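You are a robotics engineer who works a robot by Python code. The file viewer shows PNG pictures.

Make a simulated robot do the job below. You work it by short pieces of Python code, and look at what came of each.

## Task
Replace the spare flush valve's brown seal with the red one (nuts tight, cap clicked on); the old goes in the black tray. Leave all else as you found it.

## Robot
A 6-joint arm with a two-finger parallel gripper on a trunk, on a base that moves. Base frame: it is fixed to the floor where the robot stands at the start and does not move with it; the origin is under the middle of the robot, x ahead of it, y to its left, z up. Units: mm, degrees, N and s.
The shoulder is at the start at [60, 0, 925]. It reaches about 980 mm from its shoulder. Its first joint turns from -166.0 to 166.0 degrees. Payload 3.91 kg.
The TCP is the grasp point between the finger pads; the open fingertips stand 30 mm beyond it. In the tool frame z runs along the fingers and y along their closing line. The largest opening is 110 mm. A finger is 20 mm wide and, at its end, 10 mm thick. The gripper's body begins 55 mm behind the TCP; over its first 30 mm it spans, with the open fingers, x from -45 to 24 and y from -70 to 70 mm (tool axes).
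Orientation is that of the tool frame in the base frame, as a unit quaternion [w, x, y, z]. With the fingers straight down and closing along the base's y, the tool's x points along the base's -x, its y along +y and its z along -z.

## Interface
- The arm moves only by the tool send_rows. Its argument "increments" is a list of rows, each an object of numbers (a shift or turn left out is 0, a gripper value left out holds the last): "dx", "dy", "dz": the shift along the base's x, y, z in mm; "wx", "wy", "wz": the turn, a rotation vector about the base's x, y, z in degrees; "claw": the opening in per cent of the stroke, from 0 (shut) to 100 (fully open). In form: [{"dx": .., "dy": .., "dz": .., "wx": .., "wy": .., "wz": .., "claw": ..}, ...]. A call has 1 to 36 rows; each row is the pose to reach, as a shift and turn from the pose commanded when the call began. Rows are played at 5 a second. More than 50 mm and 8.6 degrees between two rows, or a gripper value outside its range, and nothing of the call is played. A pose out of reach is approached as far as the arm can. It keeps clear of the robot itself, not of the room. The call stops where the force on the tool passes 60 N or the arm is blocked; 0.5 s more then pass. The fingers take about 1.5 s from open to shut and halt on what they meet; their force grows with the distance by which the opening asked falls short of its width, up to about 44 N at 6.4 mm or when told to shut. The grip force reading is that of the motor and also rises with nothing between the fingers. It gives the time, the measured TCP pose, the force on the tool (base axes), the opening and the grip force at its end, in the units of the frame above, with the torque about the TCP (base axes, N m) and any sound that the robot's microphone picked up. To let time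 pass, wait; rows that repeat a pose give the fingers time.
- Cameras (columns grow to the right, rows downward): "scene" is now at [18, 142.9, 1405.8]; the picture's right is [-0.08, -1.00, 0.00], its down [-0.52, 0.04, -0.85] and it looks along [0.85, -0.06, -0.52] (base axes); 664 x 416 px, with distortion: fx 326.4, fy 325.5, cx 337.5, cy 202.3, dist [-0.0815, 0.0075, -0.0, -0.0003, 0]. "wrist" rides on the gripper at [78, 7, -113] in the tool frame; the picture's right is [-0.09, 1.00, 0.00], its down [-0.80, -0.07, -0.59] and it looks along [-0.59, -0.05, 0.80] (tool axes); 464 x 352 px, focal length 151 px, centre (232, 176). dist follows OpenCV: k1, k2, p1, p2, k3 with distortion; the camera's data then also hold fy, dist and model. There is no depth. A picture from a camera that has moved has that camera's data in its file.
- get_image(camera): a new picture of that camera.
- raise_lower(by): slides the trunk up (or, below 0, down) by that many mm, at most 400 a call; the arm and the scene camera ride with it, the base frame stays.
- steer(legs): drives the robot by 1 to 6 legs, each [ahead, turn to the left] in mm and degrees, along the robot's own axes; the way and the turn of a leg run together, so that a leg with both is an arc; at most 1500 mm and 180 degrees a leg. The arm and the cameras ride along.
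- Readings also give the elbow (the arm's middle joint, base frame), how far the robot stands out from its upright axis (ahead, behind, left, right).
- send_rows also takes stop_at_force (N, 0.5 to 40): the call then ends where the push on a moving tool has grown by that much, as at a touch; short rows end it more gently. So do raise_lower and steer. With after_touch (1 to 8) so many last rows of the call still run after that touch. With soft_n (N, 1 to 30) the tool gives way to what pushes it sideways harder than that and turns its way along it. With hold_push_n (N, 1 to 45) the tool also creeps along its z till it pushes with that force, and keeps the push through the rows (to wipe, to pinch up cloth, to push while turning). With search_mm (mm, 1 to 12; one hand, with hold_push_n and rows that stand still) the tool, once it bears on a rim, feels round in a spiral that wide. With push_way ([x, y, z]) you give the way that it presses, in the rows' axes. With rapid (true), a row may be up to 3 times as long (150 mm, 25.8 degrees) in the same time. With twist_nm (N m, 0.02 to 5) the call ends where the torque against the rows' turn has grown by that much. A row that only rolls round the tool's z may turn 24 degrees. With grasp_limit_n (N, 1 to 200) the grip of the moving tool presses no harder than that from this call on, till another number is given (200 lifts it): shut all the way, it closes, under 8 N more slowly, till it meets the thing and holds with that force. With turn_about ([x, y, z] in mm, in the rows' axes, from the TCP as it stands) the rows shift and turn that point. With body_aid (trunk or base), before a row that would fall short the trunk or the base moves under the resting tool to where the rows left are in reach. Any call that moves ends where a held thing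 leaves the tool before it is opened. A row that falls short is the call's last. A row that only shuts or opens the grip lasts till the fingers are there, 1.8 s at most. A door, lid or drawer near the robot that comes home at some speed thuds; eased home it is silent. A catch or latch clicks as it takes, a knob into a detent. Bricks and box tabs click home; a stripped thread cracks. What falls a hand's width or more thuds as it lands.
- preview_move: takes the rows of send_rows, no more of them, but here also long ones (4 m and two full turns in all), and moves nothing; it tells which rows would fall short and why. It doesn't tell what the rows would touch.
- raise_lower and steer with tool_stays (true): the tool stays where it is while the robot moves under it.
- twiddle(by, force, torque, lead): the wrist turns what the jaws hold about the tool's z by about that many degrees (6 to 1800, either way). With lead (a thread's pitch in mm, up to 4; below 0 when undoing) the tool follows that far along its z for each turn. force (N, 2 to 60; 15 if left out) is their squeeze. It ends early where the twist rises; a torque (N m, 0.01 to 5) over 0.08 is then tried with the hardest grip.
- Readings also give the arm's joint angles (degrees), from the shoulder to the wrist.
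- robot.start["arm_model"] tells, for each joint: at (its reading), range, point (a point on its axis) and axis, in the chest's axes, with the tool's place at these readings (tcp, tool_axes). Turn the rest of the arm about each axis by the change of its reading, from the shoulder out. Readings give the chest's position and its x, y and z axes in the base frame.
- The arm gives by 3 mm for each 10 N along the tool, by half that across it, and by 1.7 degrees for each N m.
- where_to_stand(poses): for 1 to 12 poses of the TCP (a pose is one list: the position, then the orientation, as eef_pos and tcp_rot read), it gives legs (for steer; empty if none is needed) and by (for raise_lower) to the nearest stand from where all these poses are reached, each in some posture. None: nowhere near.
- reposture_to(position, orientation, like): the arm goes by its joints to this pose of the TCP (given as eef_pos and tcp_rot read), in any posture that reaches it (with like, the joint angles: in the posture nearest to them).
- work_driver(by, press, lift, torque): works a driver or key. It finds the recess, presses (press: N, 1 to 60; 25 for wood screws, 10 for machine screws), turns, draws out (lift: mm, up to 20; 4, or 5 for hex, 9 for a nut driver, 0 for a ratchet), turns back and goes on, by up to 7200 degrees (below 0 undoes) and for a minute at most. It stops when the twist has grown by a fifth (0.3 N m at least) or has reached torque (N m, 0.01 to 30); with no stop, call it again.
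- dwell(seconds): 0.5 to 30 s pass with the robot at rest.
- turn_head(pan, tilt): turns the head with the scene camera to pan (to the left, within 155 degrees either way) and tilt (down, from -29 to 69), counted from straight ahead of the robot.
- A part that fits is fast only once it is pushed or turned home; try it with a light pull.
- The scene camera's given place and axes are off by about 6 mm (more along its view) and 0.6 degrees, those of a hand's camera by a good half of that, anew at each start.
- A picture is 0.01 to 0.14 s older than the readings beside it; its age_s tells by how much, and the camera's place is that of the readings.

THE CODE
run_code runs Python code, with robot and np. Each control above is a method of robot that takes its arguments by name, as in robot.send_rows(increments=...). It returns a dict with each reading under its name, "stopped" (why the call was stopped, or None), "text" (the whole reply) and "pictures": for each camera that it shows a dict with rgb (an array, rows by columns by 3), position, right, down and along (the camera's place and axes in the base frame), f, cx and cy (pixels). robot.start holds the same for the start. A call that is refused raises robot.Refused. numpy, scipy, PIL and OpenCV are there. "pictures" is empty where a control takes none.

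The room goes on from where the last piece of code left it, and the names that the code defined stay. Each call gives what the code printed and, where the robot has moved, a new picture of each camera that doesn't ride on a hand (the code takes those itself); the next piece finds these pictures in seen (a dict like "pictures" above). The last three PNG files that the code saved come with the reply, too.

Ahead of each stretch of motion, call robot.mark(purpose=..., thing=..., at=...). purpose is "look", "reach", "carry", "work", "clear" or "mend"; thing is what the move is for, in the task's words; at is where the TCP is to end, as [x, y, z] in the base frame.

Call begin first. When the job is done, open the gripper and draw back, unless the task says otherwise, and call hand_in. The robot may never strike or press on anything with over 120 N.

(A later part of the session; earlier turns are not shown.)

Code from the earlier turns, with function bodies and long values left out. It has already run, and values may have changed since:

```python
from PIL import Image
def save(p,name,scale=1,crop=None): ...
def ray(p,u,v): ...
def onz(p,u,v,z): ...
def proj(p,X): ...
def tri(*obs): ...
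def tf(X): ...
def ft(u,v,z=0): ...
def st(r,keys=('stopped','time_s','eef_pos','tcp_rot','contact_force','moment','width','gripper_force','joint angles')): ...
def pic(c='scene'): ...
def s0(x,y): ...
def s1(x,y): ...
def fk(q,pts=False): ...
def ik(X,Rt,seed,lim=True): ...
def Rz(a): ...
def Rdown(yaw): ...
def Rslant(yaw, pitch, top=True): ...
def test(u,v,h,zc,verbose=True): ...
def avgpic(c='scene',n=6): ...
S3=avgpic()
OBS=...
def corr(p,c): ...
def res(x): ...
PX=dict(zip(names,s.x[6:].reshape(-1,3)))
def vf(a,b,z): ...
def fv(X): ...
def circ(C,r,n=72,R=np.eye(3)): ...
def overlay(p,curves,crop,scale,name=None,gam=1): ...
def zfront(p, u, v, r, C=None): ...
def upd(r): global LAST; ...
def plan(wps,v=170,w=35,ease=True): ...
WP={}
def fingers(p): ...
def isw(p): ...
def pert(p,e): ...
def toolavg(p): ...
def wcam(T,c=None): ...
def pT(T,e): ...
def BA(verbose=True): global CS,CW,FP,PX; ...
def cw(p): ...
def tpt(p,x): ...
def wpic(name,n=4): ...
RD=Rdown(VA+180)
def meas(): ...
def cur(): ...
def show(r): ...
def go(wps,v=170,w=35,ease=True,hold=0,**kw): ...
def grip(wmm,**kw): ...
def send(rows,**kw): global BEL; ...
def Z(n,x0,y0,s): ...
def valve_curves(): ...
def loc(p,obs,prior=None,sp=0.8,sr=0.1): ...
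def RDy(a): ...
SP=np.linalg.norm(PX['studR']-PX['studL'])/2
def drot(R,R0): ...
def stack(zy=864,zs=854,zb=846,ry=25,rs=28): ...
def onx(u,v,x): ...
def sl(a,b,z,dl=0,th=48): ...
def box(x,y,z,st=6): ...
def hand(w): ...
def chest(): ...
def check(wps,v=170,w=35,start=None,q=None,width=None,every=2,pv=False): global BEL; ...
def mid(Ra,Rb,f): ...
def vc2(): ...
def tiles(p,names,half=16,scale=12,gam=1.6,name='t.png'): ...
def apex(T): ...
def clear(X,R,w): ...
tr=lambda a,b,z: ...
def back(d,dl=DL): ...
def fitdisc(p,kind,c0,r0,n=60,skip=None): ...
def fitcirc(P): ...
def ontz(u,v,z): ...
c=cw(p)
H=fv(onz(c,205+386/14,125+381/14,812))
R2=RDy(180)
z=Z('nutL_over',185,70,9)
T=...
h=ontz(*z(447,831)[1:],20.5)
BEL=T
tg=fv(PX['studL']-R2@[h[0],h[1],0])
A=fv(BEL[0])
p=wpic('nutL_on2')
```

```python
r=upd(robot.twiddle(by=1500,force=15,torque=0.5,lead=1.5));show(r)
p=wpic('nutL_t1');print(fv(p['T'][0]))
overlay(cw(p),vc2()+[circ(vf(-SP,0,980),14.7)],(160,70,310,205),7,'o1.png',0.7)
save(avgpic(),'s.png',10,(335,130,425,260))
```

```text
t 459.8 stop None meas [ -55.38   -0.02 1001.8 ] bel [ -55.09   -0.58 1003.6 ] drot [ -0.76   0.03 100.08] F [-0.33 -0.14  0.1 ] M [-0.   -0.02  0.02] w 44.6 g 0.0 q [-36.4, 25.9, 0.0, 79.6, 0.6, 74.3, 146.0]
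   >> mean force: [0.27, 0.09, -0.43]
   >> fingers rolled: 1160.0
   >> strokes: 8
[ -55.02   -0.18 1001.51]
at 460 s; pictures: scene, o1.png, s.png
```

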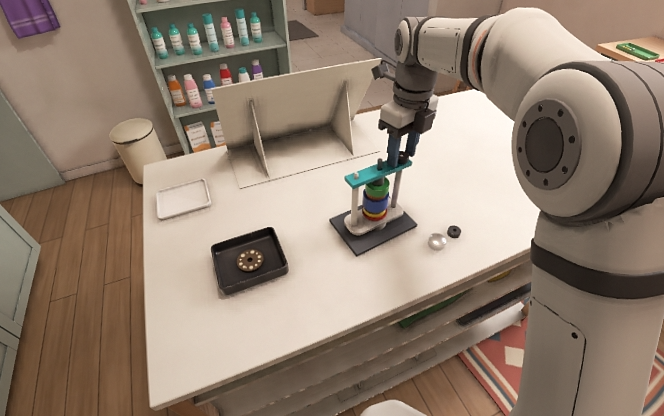

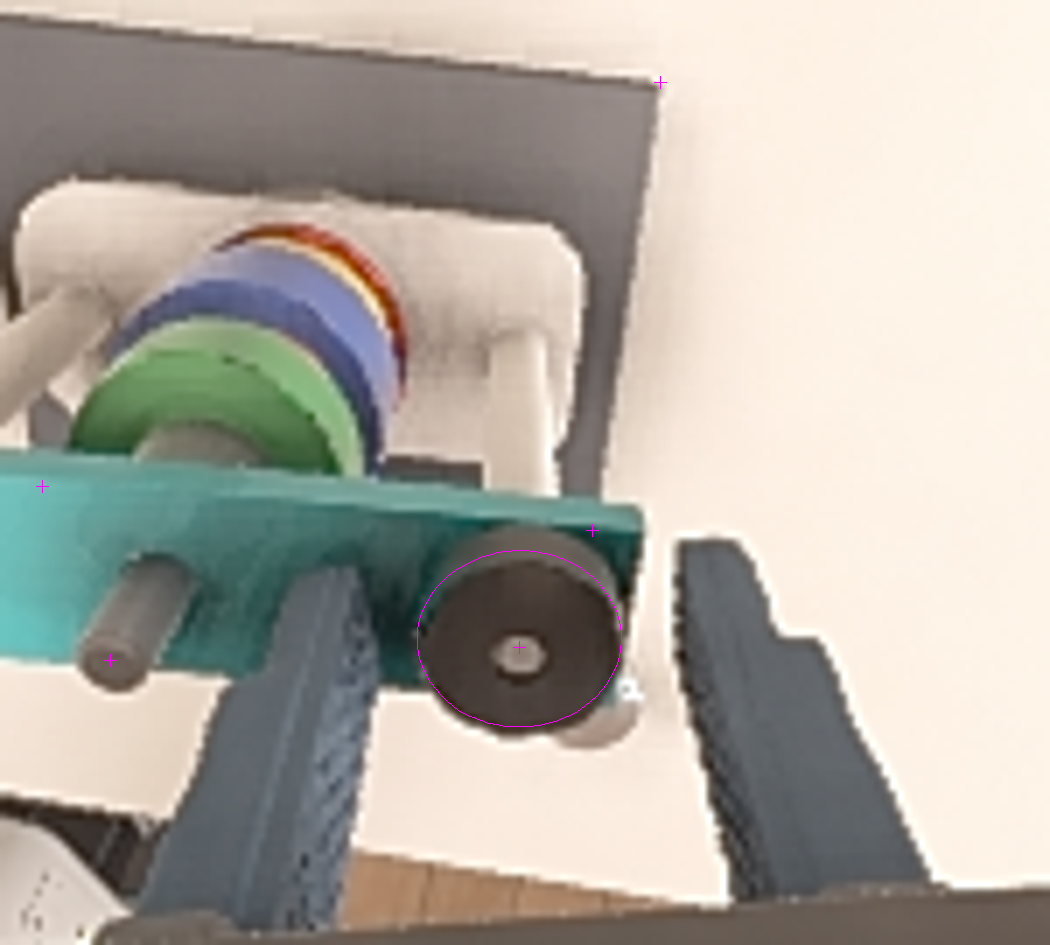

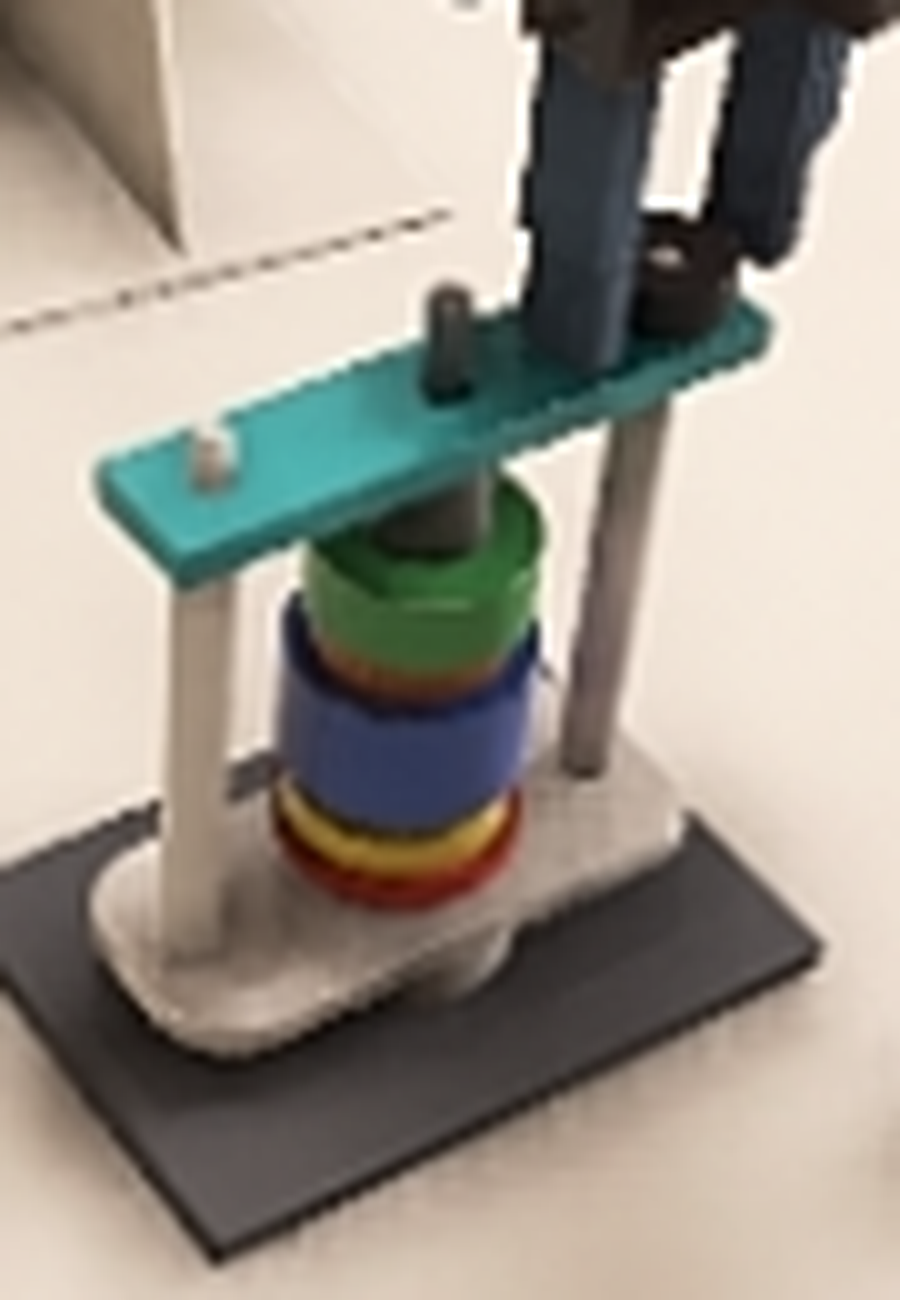

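```python
r=upd(robot.twiddle(by=540,force=15,torque=0.5,lead=1.5));show(r)
p=wpic('nutL_t2');print(fv(p['T'][0]))
overlay(cw(p),vc2()+[circ(vf(-SP,0,980),14.7)],(160,70,310,205),7,'o1.png',0.7)
```

```text
t 501.7 stop the twist at the wrist rose to the torque asked for meas [-56.01  -0.45 998.4 ] bel [ -55.09   -0.58 1003.6 ] drot [  -0.44   -0.84 -103.76] F [ 0.58 -0.02 -0.3 ] M [-0.02 -0.01  0.04] w 68.1 g 0.1 q [-36.3, 25.6, 0.0, 80.2, 0.5, 73.5, -10.2]
   >> mean force: [0.12, -0.23, -0.05]
   >> fingers rolled: 203.0
   >> strokes: 4
   >> stopped: the twist at the wrist rose to the torque asked for
[-55.36   0.69 998.96]
at 502 s; pictures: scene, o1.png
```

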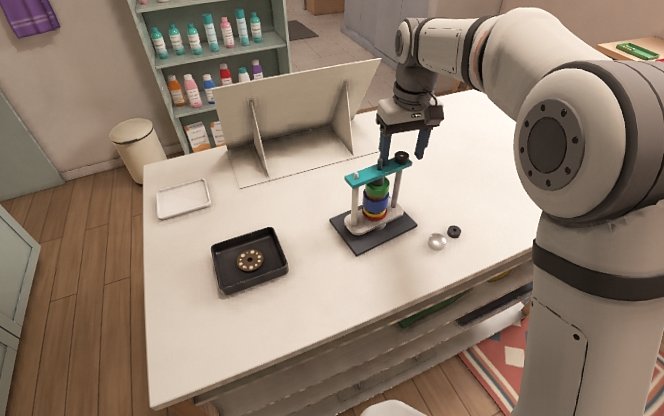

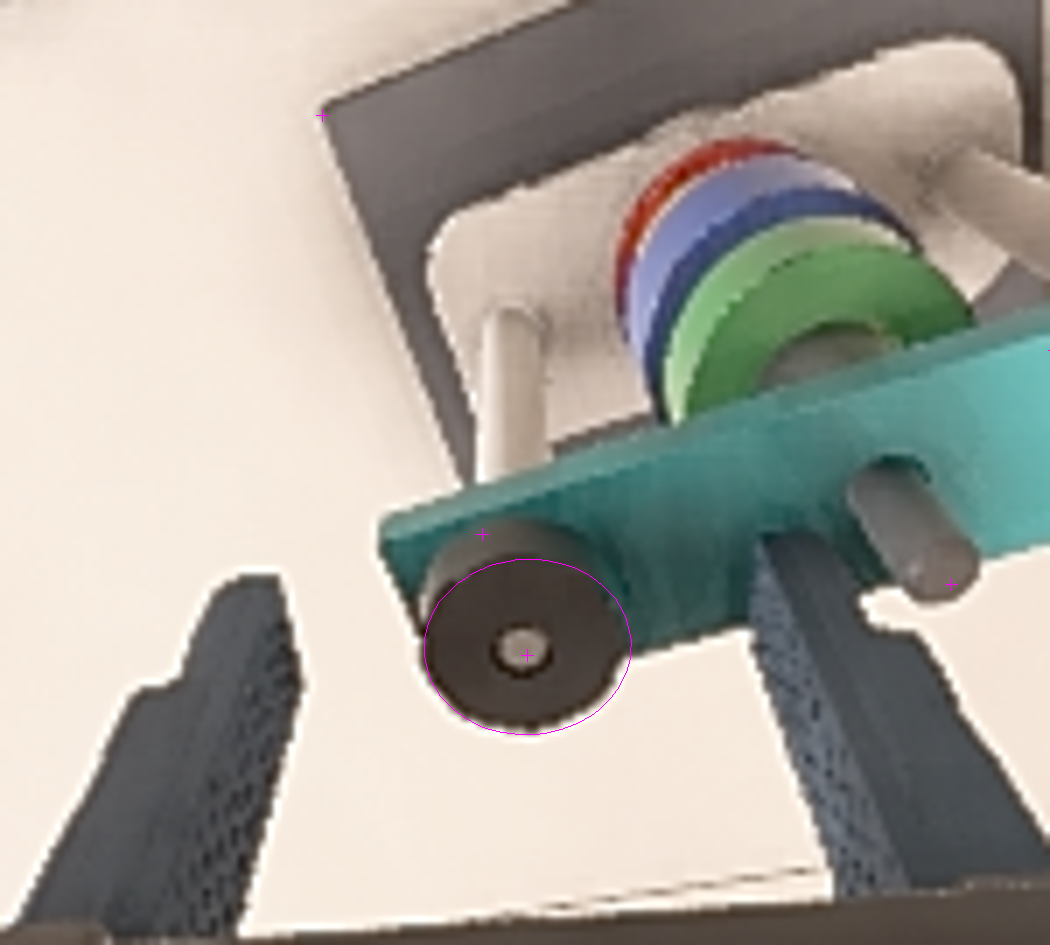

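```python
BEL=WP['nutL_t2']['T'];X0,R0=cur();print(drot(R0,RD))
a,b=-146.9,119.8
robot.mark(purpose='reach',thing='first nut',at=list(vf(a,b,832)))
r=go([(X0+[0,0,30],R0,None,90),(vf(-85,50,1035),RDy(100),44),(vf(a+10,b-10,965),RDy(145),None),(vf(a,b,875),RDy(177),None),(vf(a,b,853),RDy(180),None,80)],v=180,w=41)
p=wpic('nutR_pre2');print(fv(p['T'][0]),drot(p['T'][1],RDy(180)))
overlay(cw(p),[circ(vf(a,b,812),14.7),circ(vf(a,b,812),4)],(205,125,265,200),14,'o1.png',0.7)
S11=avgpic();ims=[overlay(cw(S),[],(385,143,417,175),20,None,0.7) for S in(S3,S11)];Image.fromarray(np.hstack(ims)).save('o2.png')
```

```text
[-0.75  0.36 76.21]
t 505.8 stop None meas [-147.1   120.21  855.4 ] bel [-146.9  119.8  853. ] drot [-0.05 -0.15  0.44] F [-0.05 -0.44  0.  ] M [ 0.01 -0.02  0.02] w 44.7 g 0.0 q [-21.8, 26.2, 0.0, 103.4, 0.2, 50.5, -128.9]
[-146.94  120.33  855.4 ] [-0.06 -0.15  0.43]
at 506 s; pictures: scene, o1.png, o2.png
```

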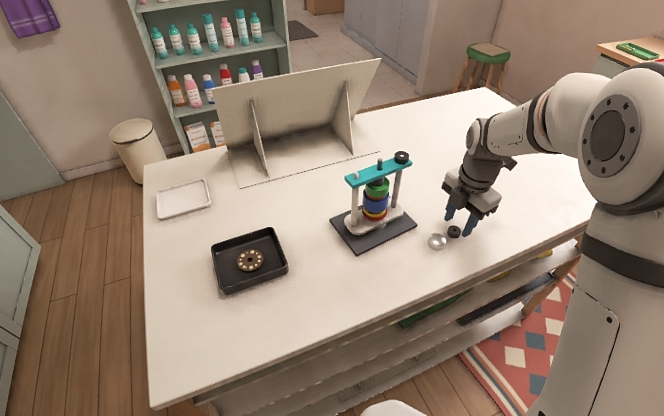

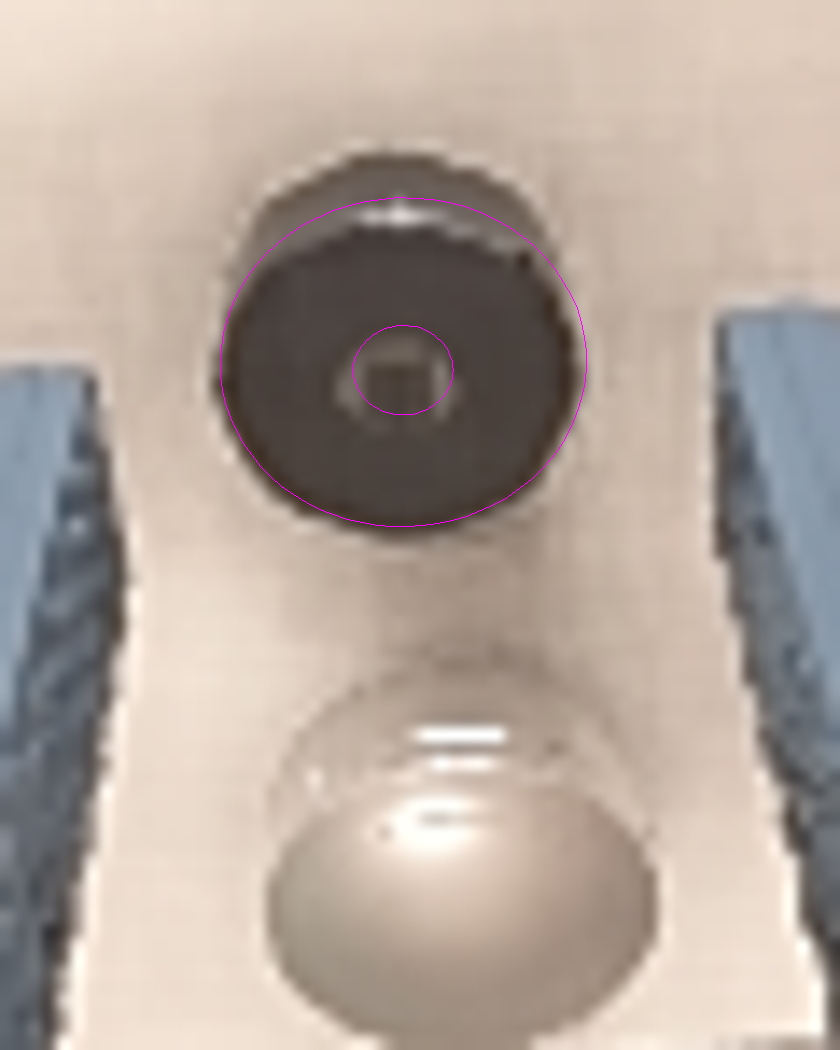

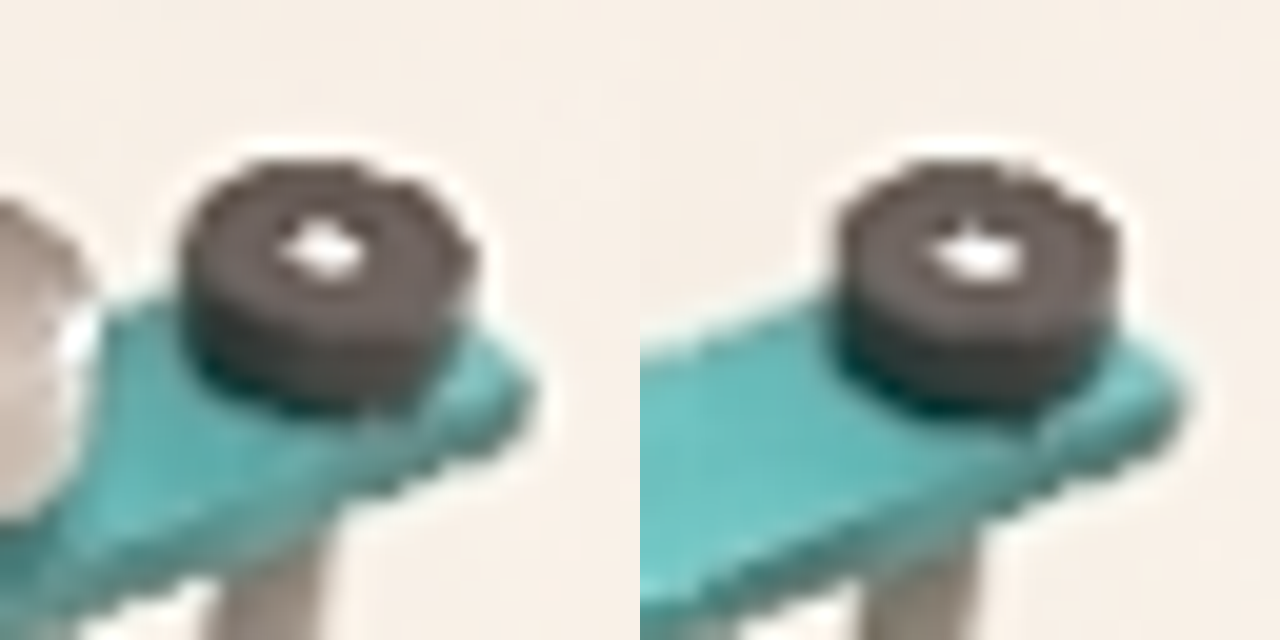

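```python
p=WP['nutR_pre2'];c=cw(p)
H=fv(onz(c,205+399/14,125+387/14,812));print(H)
BEL=p['T']
r=go([(vf(H[0],H[1],832.3),R2,38)],v=60)
robot.mark(purpose='carry',thing='first nut',at=list(vf(SP,0,1005)))
r=grip(0)
p=wpic('nutR_held2')
r=go([(vf(H[0],H[1],865),R2,None,90),(vf(-125,115,975),R2,None),(vf(-40,75,1035),R2,None),(vf(SP-12,15,1036),R2,None),(vf(SP,0,1029),R2,None,80),(vf(SP,0,1019),R2,None,50)],v=180)
p=wpic('nutR_over');print(fv(p['T'][0]),drot(p['T'][1],R2))
overlay(cw(p),vc2(),(190,0,280,185),6,'o1.png',0.7)
overlay(cw(p),vc2(),(195,85,275,185),11,'o2.png',0.7)
```

```text
[-145.49  119.35  812.  ]
t 506.7 stop None meas [-145.39  118.98  831.7 ] bel [-145.49  119.35  832.3 ] drot [ 0.01 -0.26 -0.12] F [-0.62  0.88  0.3 ] M [ 0.01 -0.01  0.02] w 38.3 g 0.0 q [-22.0, 28.2, 0.0, 104.5, 0.2, 47.5, -128.3]
t 507.5 stop None meas [-145.17  118.6   831.5 ] bel [-145.49  119.35  832.3 ] drot [ 0.3   0.16 -0.12] F [-0.14 -0.03  0.5 ] M [-0.02 -0.03 -0.02] w 29.0 g 44.4 q [-22.2, 28.2, 0.0, 104.5, -0.4, 47.4, -127.6]
   >> mean force: [-0.02, -0.23, -0.16]
t 511.0 stop None meas [  54.54   -1.87 1017.8 ] bel [  54.57    0.   1019.  ] drot [ 0.3   0.16 -0.12] F [ 0.15 -0.69 -0.2 ] M [ 0.04 -0.01  0.  ] w 29.0 g 43.8 q [-47.4, 20.7, 0.0, 84.8, -0.3, 74.7, -102.5]
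[  54.51   -0.98 1018.17] [ 0.29  0.24 -0.12]
at 511 s; pictures: scene, o1.png, o2.png
```

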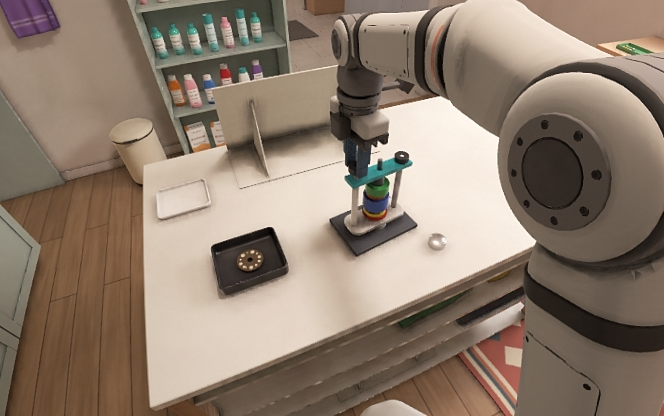

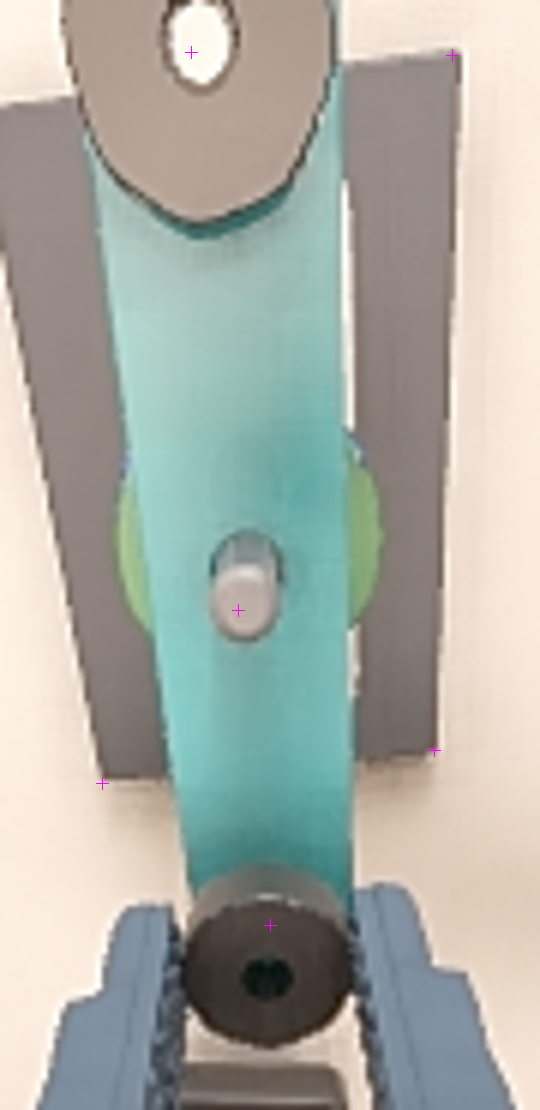

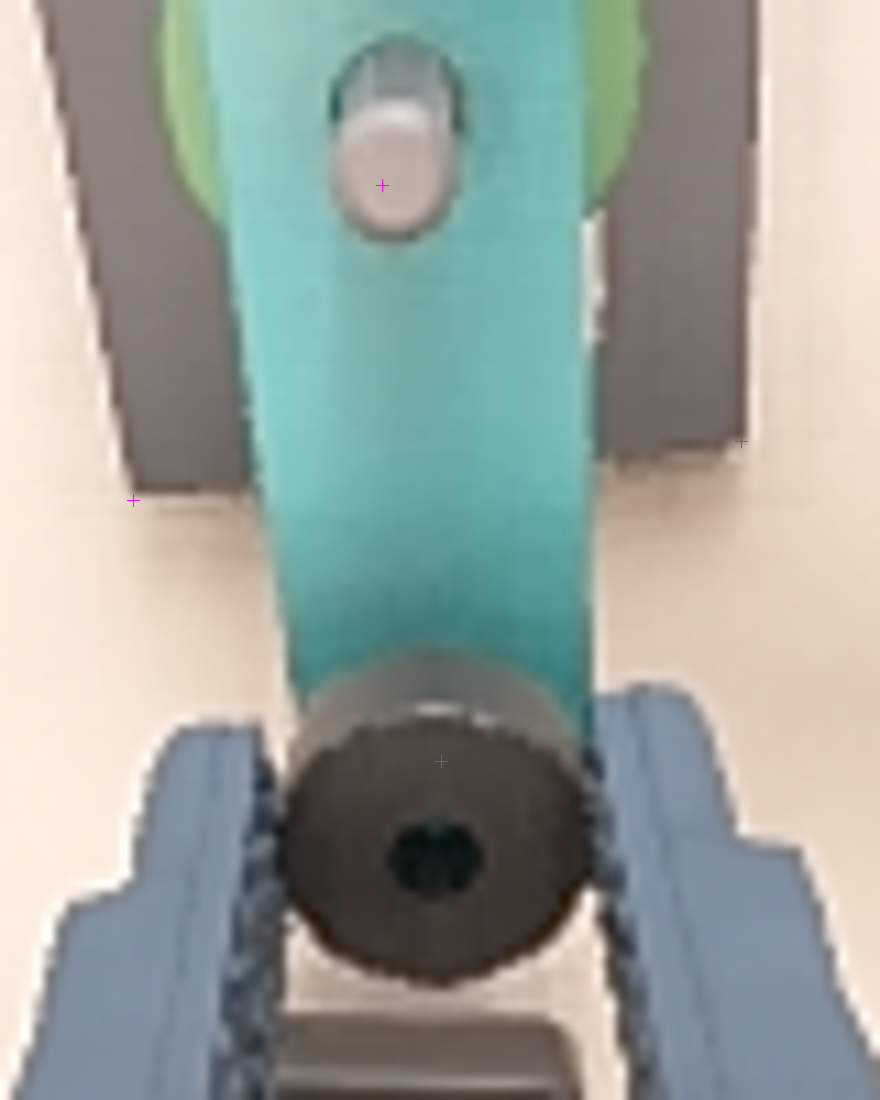

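```python
z=Z('nutR_over',195,85,11);z2=Z('nutR_over',190,0,6);p=WP['nutR_over']
T=loc(p,[('rod',z(393,177),.25),('C',z(134,493),.35),('B',z(744,445),.35),('studL',z2(200,42),.4),('A',z2(461,50),.4)],sp=np.array([1.2,1.2,.5]),sr=np.array([.08,.08,.6]))
h=ontz(*z(436,858)[1:],19.6);print(h,fv(T[0]+T[1]@h),fv(PX['studR']),drot(T[1],R2))
BEL=T
R2b=Rz(drot(T[1],R2)[2])@R2
tg=fv(PX['studR']-R2b@[h[0],h[1],0]);print(tg)
robot.mark(purpose='work',thing='first nut (screw on)',at=list(vf(SP,0,1000)))
r=go([(vf(tg[0],tg[1],1015.5),R2b,None,6),(vf(tg[0],tg[1],999),R2b,None,9)],ease=False,stop_at_force=3.5)
p=wpic('nutR_on');print(fv(p['T'][0]),drot(p['T'][1],R2))
overlay(cw(p),vc2(),(195,85,275,185),9,'o1.png',0.7)
```

```text
loc [  55.07   -1.41 1017.87] read [  54.51   -0.98 1018.17] cmd [  54.57    0.   1019.  ] res [-0.2 -0.2  0.1  0.6  0.  -1.2  0.4  0.  -0.7  0.9]
[-0.37  0.09 19.6 ] [ 55.37  -1.23 998.27] [ 54.67   0.08 980.73] [0.25 0.2  0.27]
[ 54.3   -0.01 980.73]
t 513.0 stop stopped in row 7: the force on the tool changed by as much as was asked; the commanded pose now lies on the row's line, as far along as the tool got meas [  54.33   -0.55 1012.4 ] bel [  54.3    -0.01 1012.08] drot [ 0.01 -0.26 -0.24] F [0.1  0.53 1.5 ] M [ 0.   -0.01 -0.03] w 29.0 g 43.8 q [-47.1, 20.5, 0.0, 86.0, 0.2, 73.5, -103.1]
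   >> stopped in row 7: the force on the tool changed by as much as was asked; the commanded pose now lies on the row's line, as far along as the tool got
[  54.26    0.83 1012.04] [-0.04 -0.2  -0.01]
at 513 s; pictures: scene, o1.png
```

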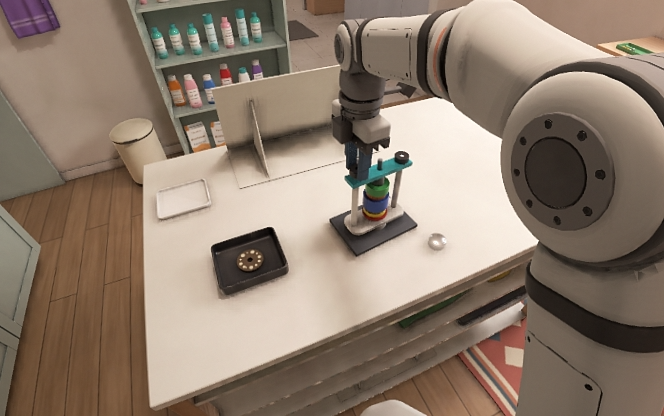

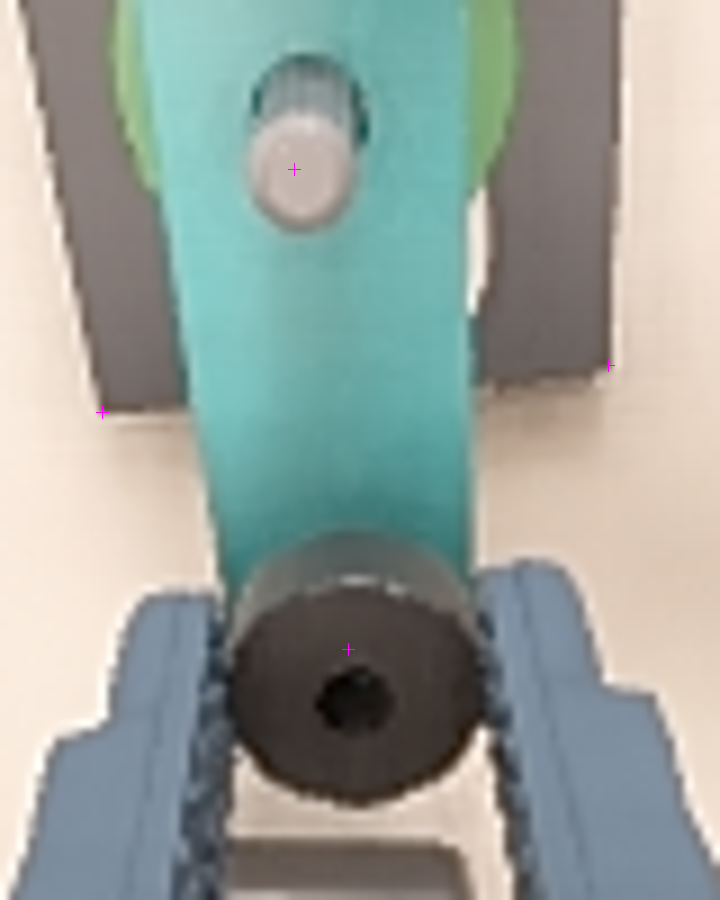

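```python
p=WP['nutR_on']
tz=tiles(p,['studL','rod','A','C','B',fv(PX['studR'])*0+PX['studR']+[0,0,11]],half=14,scale=14,gam=0.8)
overlay(cw(p),[],(215,138,255,178),22,'o1.png',0.5)
```

```text
at 513 s; pictures: t.png, o1.png
```

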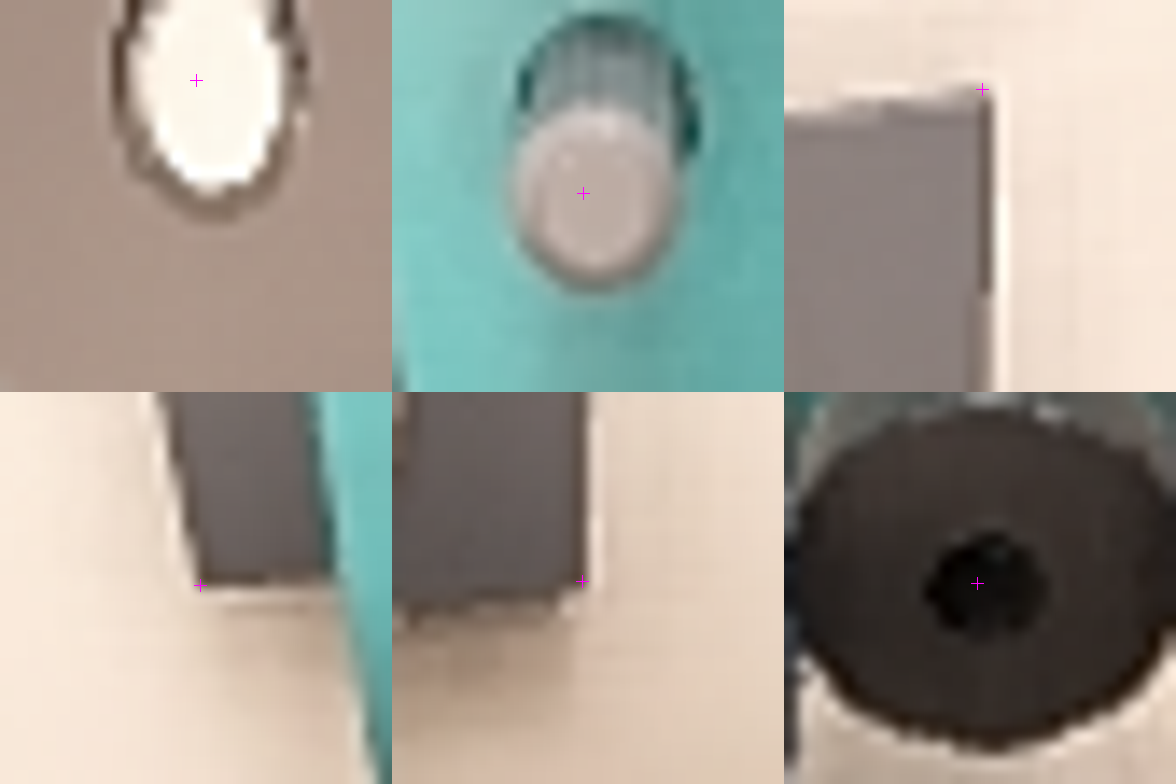

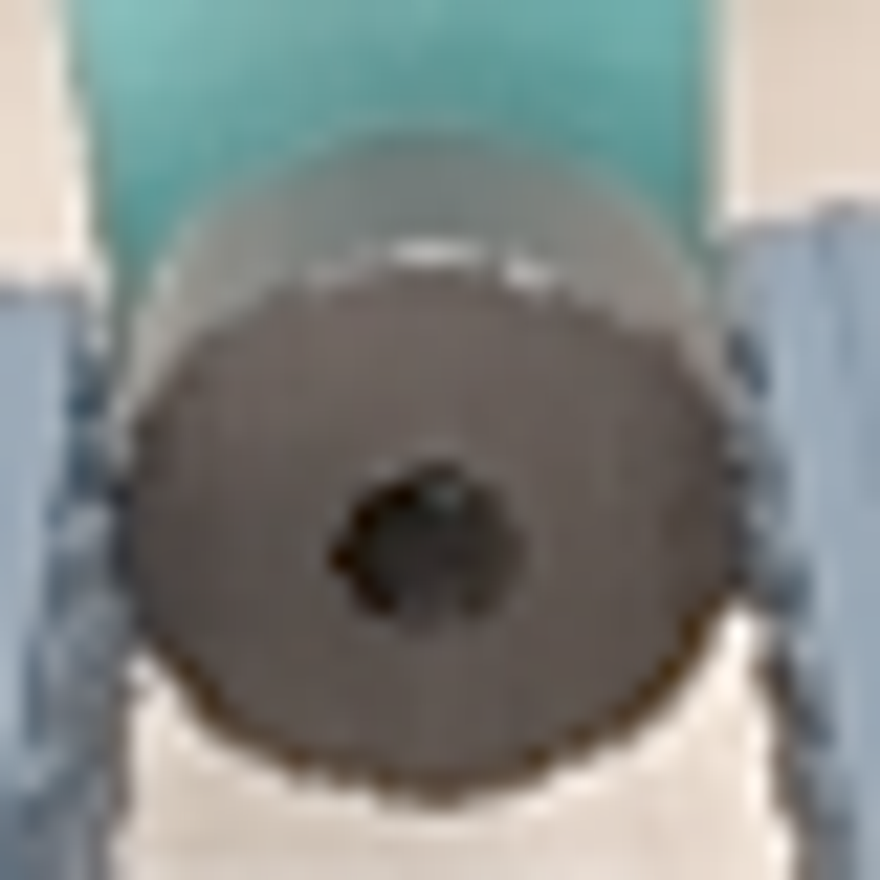

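```python
T=loc(p,[('rod',tz('rod',595,203),.25),('C',tz('C',200,587),.35),('B',tz('B',587,585),.35),('studL',tz('studL',208,70),.4),('A',tz('A',990,95),.4)],sp=np.array([1.2,1.2,.5]),sr=np.array([.08,.08,.6]))
h=ontz(215+432/22,138+548/22,19.6);print(h,fv(T[0]+T[1]@h),fv(PX['studR']),drot(T[1],R2))
# same computation on the picture where the nut sat on this stud
q=WP['nutR_1'];hq=ontz(213+(1049-680)/17,133+505/17,q['T'][0][2]-981.5);print(hq,fv(q['T'][0]+q['T'][1]@hq))
print(fv(onz(cw(q),*OBS['rod'][0][1:],992.5)),fv(PX['rod']),fv(onz(cw(p),*tz('rod',595,203)[1:],992.5)))
```

```text
loc [  54.1     0.41 1011.29] read [  54.26    0.83 1012.04] cmd [  54.3    -0.01 1012.08] res [-0.5 -1.2  0.5  0.  -0.3  0.1  0.5  1.5  0.2 -0.7]
[-0.27  0.1  19.6 ] [ 54.43   0.5  991.69] [ 54.67   0.08 980.73] [-0.02 -0.2   0.12]
[-0.26  0.17 19.96] [ 54.82  -0.03 981.5 ]
[ -0.23  -0.01 992.5 ] [ -0.08  -0.14 992.51] [  0.15  -0.06 992.5 ]
at 513 s; pictures: none, as the robot has not moved
```

```python
A=fv(BEL[0])
r=go([(vf(A[0]+.3,A[1]-.6,A[2]),None,None,3),(vf(A[0]+.3,A[1]-.6,1000),None,None,8)],ease=False,stop_at_force=5)
p=wpic('nutR_on2');print(fv(p['T'][0]),drot(p['T'][1],R2))
overlay(cw(p),vc2(),(195,85,275,185),9,'o1.png',0.6)
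```

```text
t 514.9 stop stopped in row 7: the force on the tool changed by as much as was asked; the commanded pose now lies on the row's line, as far along as the tool got meas [  54.73    0.62 1005.3 ] bel [  54.6    -0.61 1004.03] drot [ 0.11 -0.2  -0.24] F [ 0.2  -0.25  1.1 ] M [ 0.03 -0.03 -0.03] w 29.0 g 44.1 q [-47.2, 20.8, 0.0, 86.7, 0.2, 72.6, -103.0]
   >> stopped in row 7: the force on the tool changed by as much as was asked; the commanded pose now lies on the row's line, as far along as the tool got
[  54.67    0.87 1004.04] [ 0.12 -0.22  0.02]
at 515 s; pictures: scene, o1.png
```

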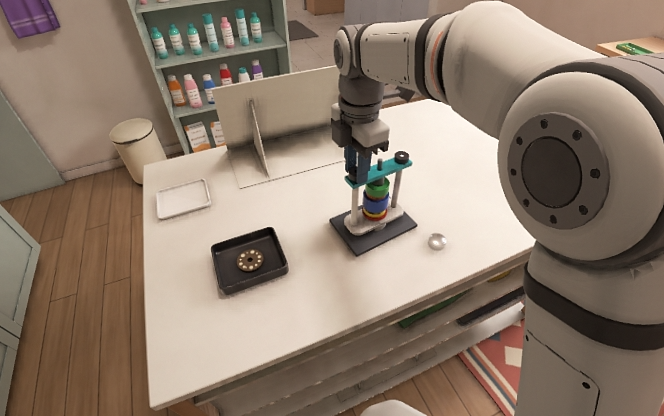

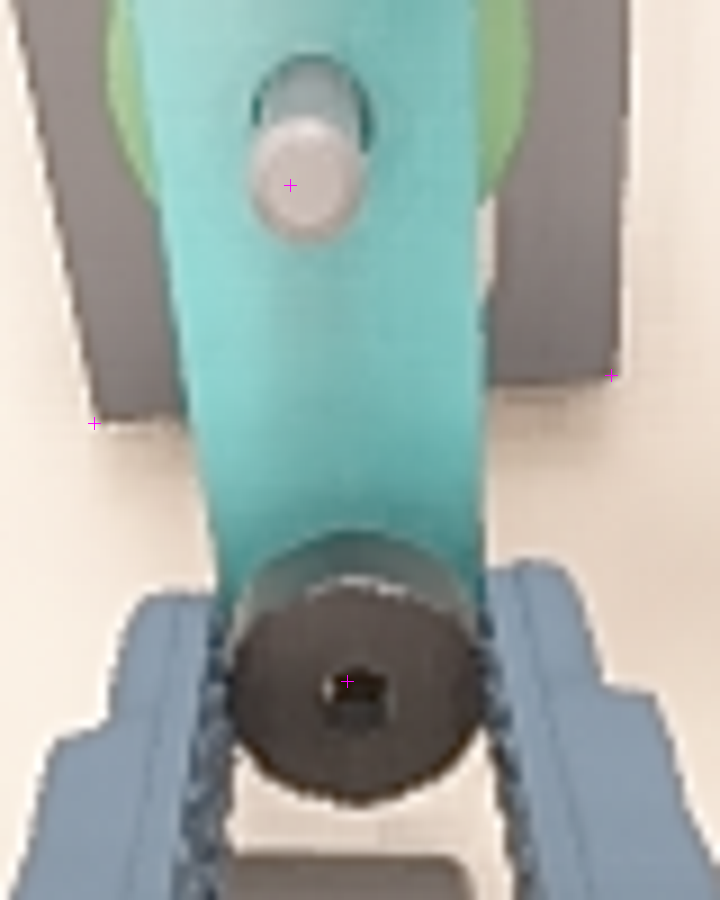

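```python
A=fv(BEL[0])
r=go([(vf(A[0],A[1],A[2]-0.8),None,None,4)],ease=False,hold=1)
r=upd(robot.twiddle(by=1500,force=15,torque=0.5,lead=1.5));show(r)
p=wpic('nutR_t1');print(fv(p['T'][0]))
overlay(cw(p),vc2()+[circ(vf(SP,0,980),14.7)],(160,70,310,205),7,'o1.png',0.7)
```

```text
t 515.3 stop None meas [  54.73    0.62 1005.3 ] bel [  54.6    -0.61 1003.23] drot [ 0.06 -0.36 -0.24] F [ 3.3  -0.24  0.4 ] M [0.02 0.01 0.03] w 29.0 g 43.5 q [-47.1, 20.8, 0.0, 86.7, 0.3, 72.6, -103.0]
t 578.0 stop None meas [ 54.77   1.79 999.  ] bel [  54.6    -0.61 1003.23] drot [  0.18  -0.05 108.84] F [ 0.09 -0.41  0.  ] M [-0.    0.01  0.  ] w 45.3 g 0.3 q [-47.3, 20.9, 0.0, 87.4, -0.2, 71.7, 148.1]
   >> mean force: [-0.03, 0.02, 0.47]
   >> fingers rolled: 1150.0
   >> strokes: 7
[ 55.21   1.36 998.95]
at 578 s; pictures: scene, o1.png
```

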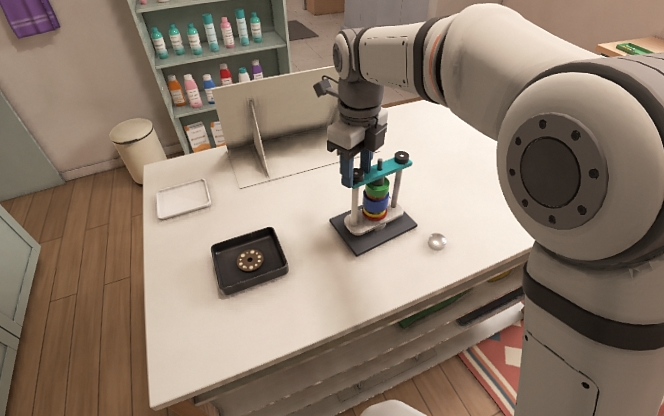

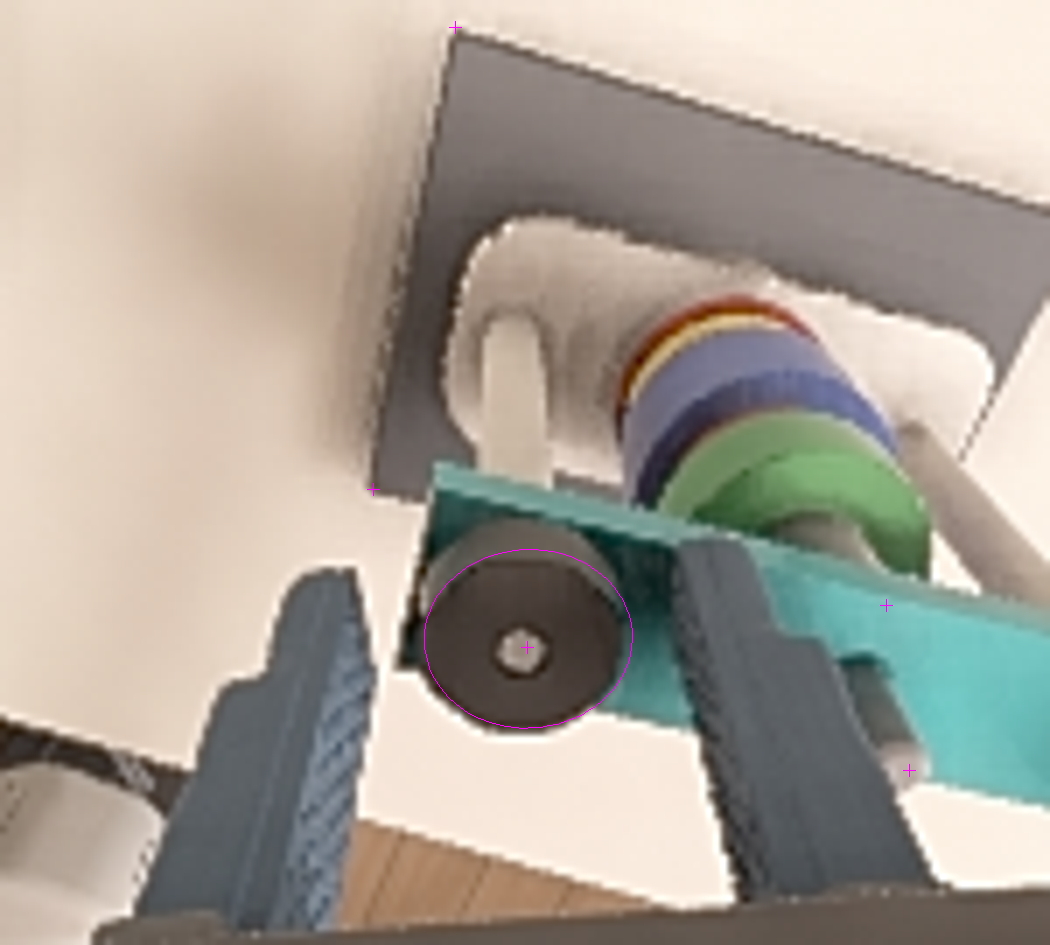

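```python
BEL=WP['nutR_t1']['T']
r=send([{'dz':1.2},{'dz':2.2}])
r=upd(robot.twiddle(by=540,force=15,torque=0.5,lead=1.5));show(r)
p=wpic('nutR_t2');print(fv(p['T'][0]),drot(p['T'][1],RD))
overlay(cw(p),vc2()+[circ(vf(SP,0,980),14.7)],(160,70,310,205),7,'o1.png',0.7)
```

```text
t 578.7 stop None meas [  56.17    0.64 1001.4 ] bel [  55.21    1.36 1001.15] drot [ 0.08 -0.02 -0.  ] F [-0.61  0.16  0.4 ] M [ 0.    0.   -0.03] w 45.3 g 0.0 q [-47.4, 20.7, 0.0, 87.3, -0.2, 72.0, 148.1]
t 614.2 stop the twist at the wrist rose to the torque asked for meas [  53.54    0.08 1001.1 ] bel [  55.21    1.36 1001.15] drot [  0.26  -0.   123.88] F [-0.08 -0.31  0.3 ] M [0.   0.02 0.01] w 45.4 g 0.1 q [-47.3, 20.9, 0.0, 87.2, -0.1, 71.8, 24.1]
   >> mean force: [0.07, 0.01, 0.27]
   >> fingers rolled: 236.0
   >> strokes: 4
   >> stopped: the twist at the wrist rose to the torque asked for
[  54.79    0.49 1000.87] [ 0.06  0.06 52.97]
at 614 s; pictures: scene, o1.png
```

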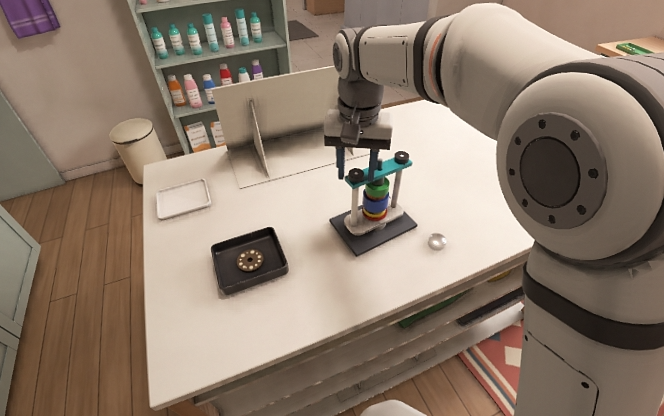

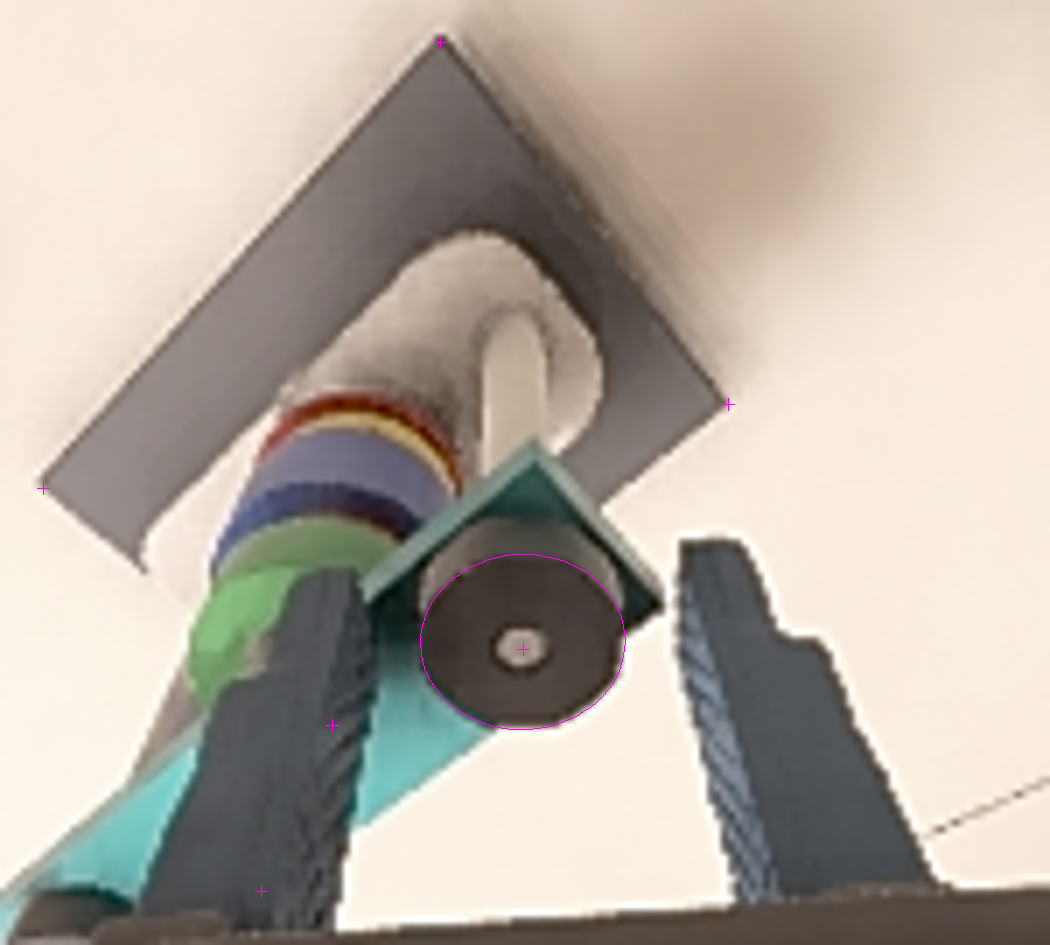

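```python
BEL=WP['nutR_t2']['T'];X0,R0=cur()
a,b=-90.3,120.5
robot.mark(purpose='reach',thing='cap',at=list(vf(a,b,831)))
r=go([(X0+[0,0,32],R0,None,90),(vf(20,60,1040),RDy(38),54),(vf(-65,112,990),RDy(12),None),(vf(a,b,915),RD,None),(vf(a,b,857),RD,None,130)],v=180,w=40)
p=wpic('cap_pre2');print(fv(p['T'][0]),drot(p['T'][1],RD))
a_=overlay(cw(p),[circ(vf(a,b,800),18.7),circ(vf(a,b,814),18.7)],(205,120,265,190),11,None,1.2);b_=overlay(cw(WP['cap_down']),[circ(vf(a,b,800),18.7),circ(vf(a,b,814),18.7)],(205,120,265,190),11,None,1.2)
Image.fromarray(np.hstack([a_,b_])).save('o1.png')
S12=avgpic();ims=[overlay(cw(S),[],(340,145,417,195),15,None,0.7) for S in(S3,S12)];Image.fromarray(np.vstack(ims)).save('o2.png')
```

```text
t 617.4 stop None meas [-90.81 119.32 855.7 ] bel [-90.3 120.5 857. ] drot [ 0.26 -0.25  0.03] F [0.35 0.73 0.8 ] M [0.03 0.01 0.  ] w 54.5 g 0.0 q [-27.1, 22.5, 0.0, 109.4, 0.1, 48.3, 56.9]
[-90.28 119.11 855.69] [ 0.2  -0.25  0.04]
at 617 s; pictures: scene, o1.png, o2.png
```

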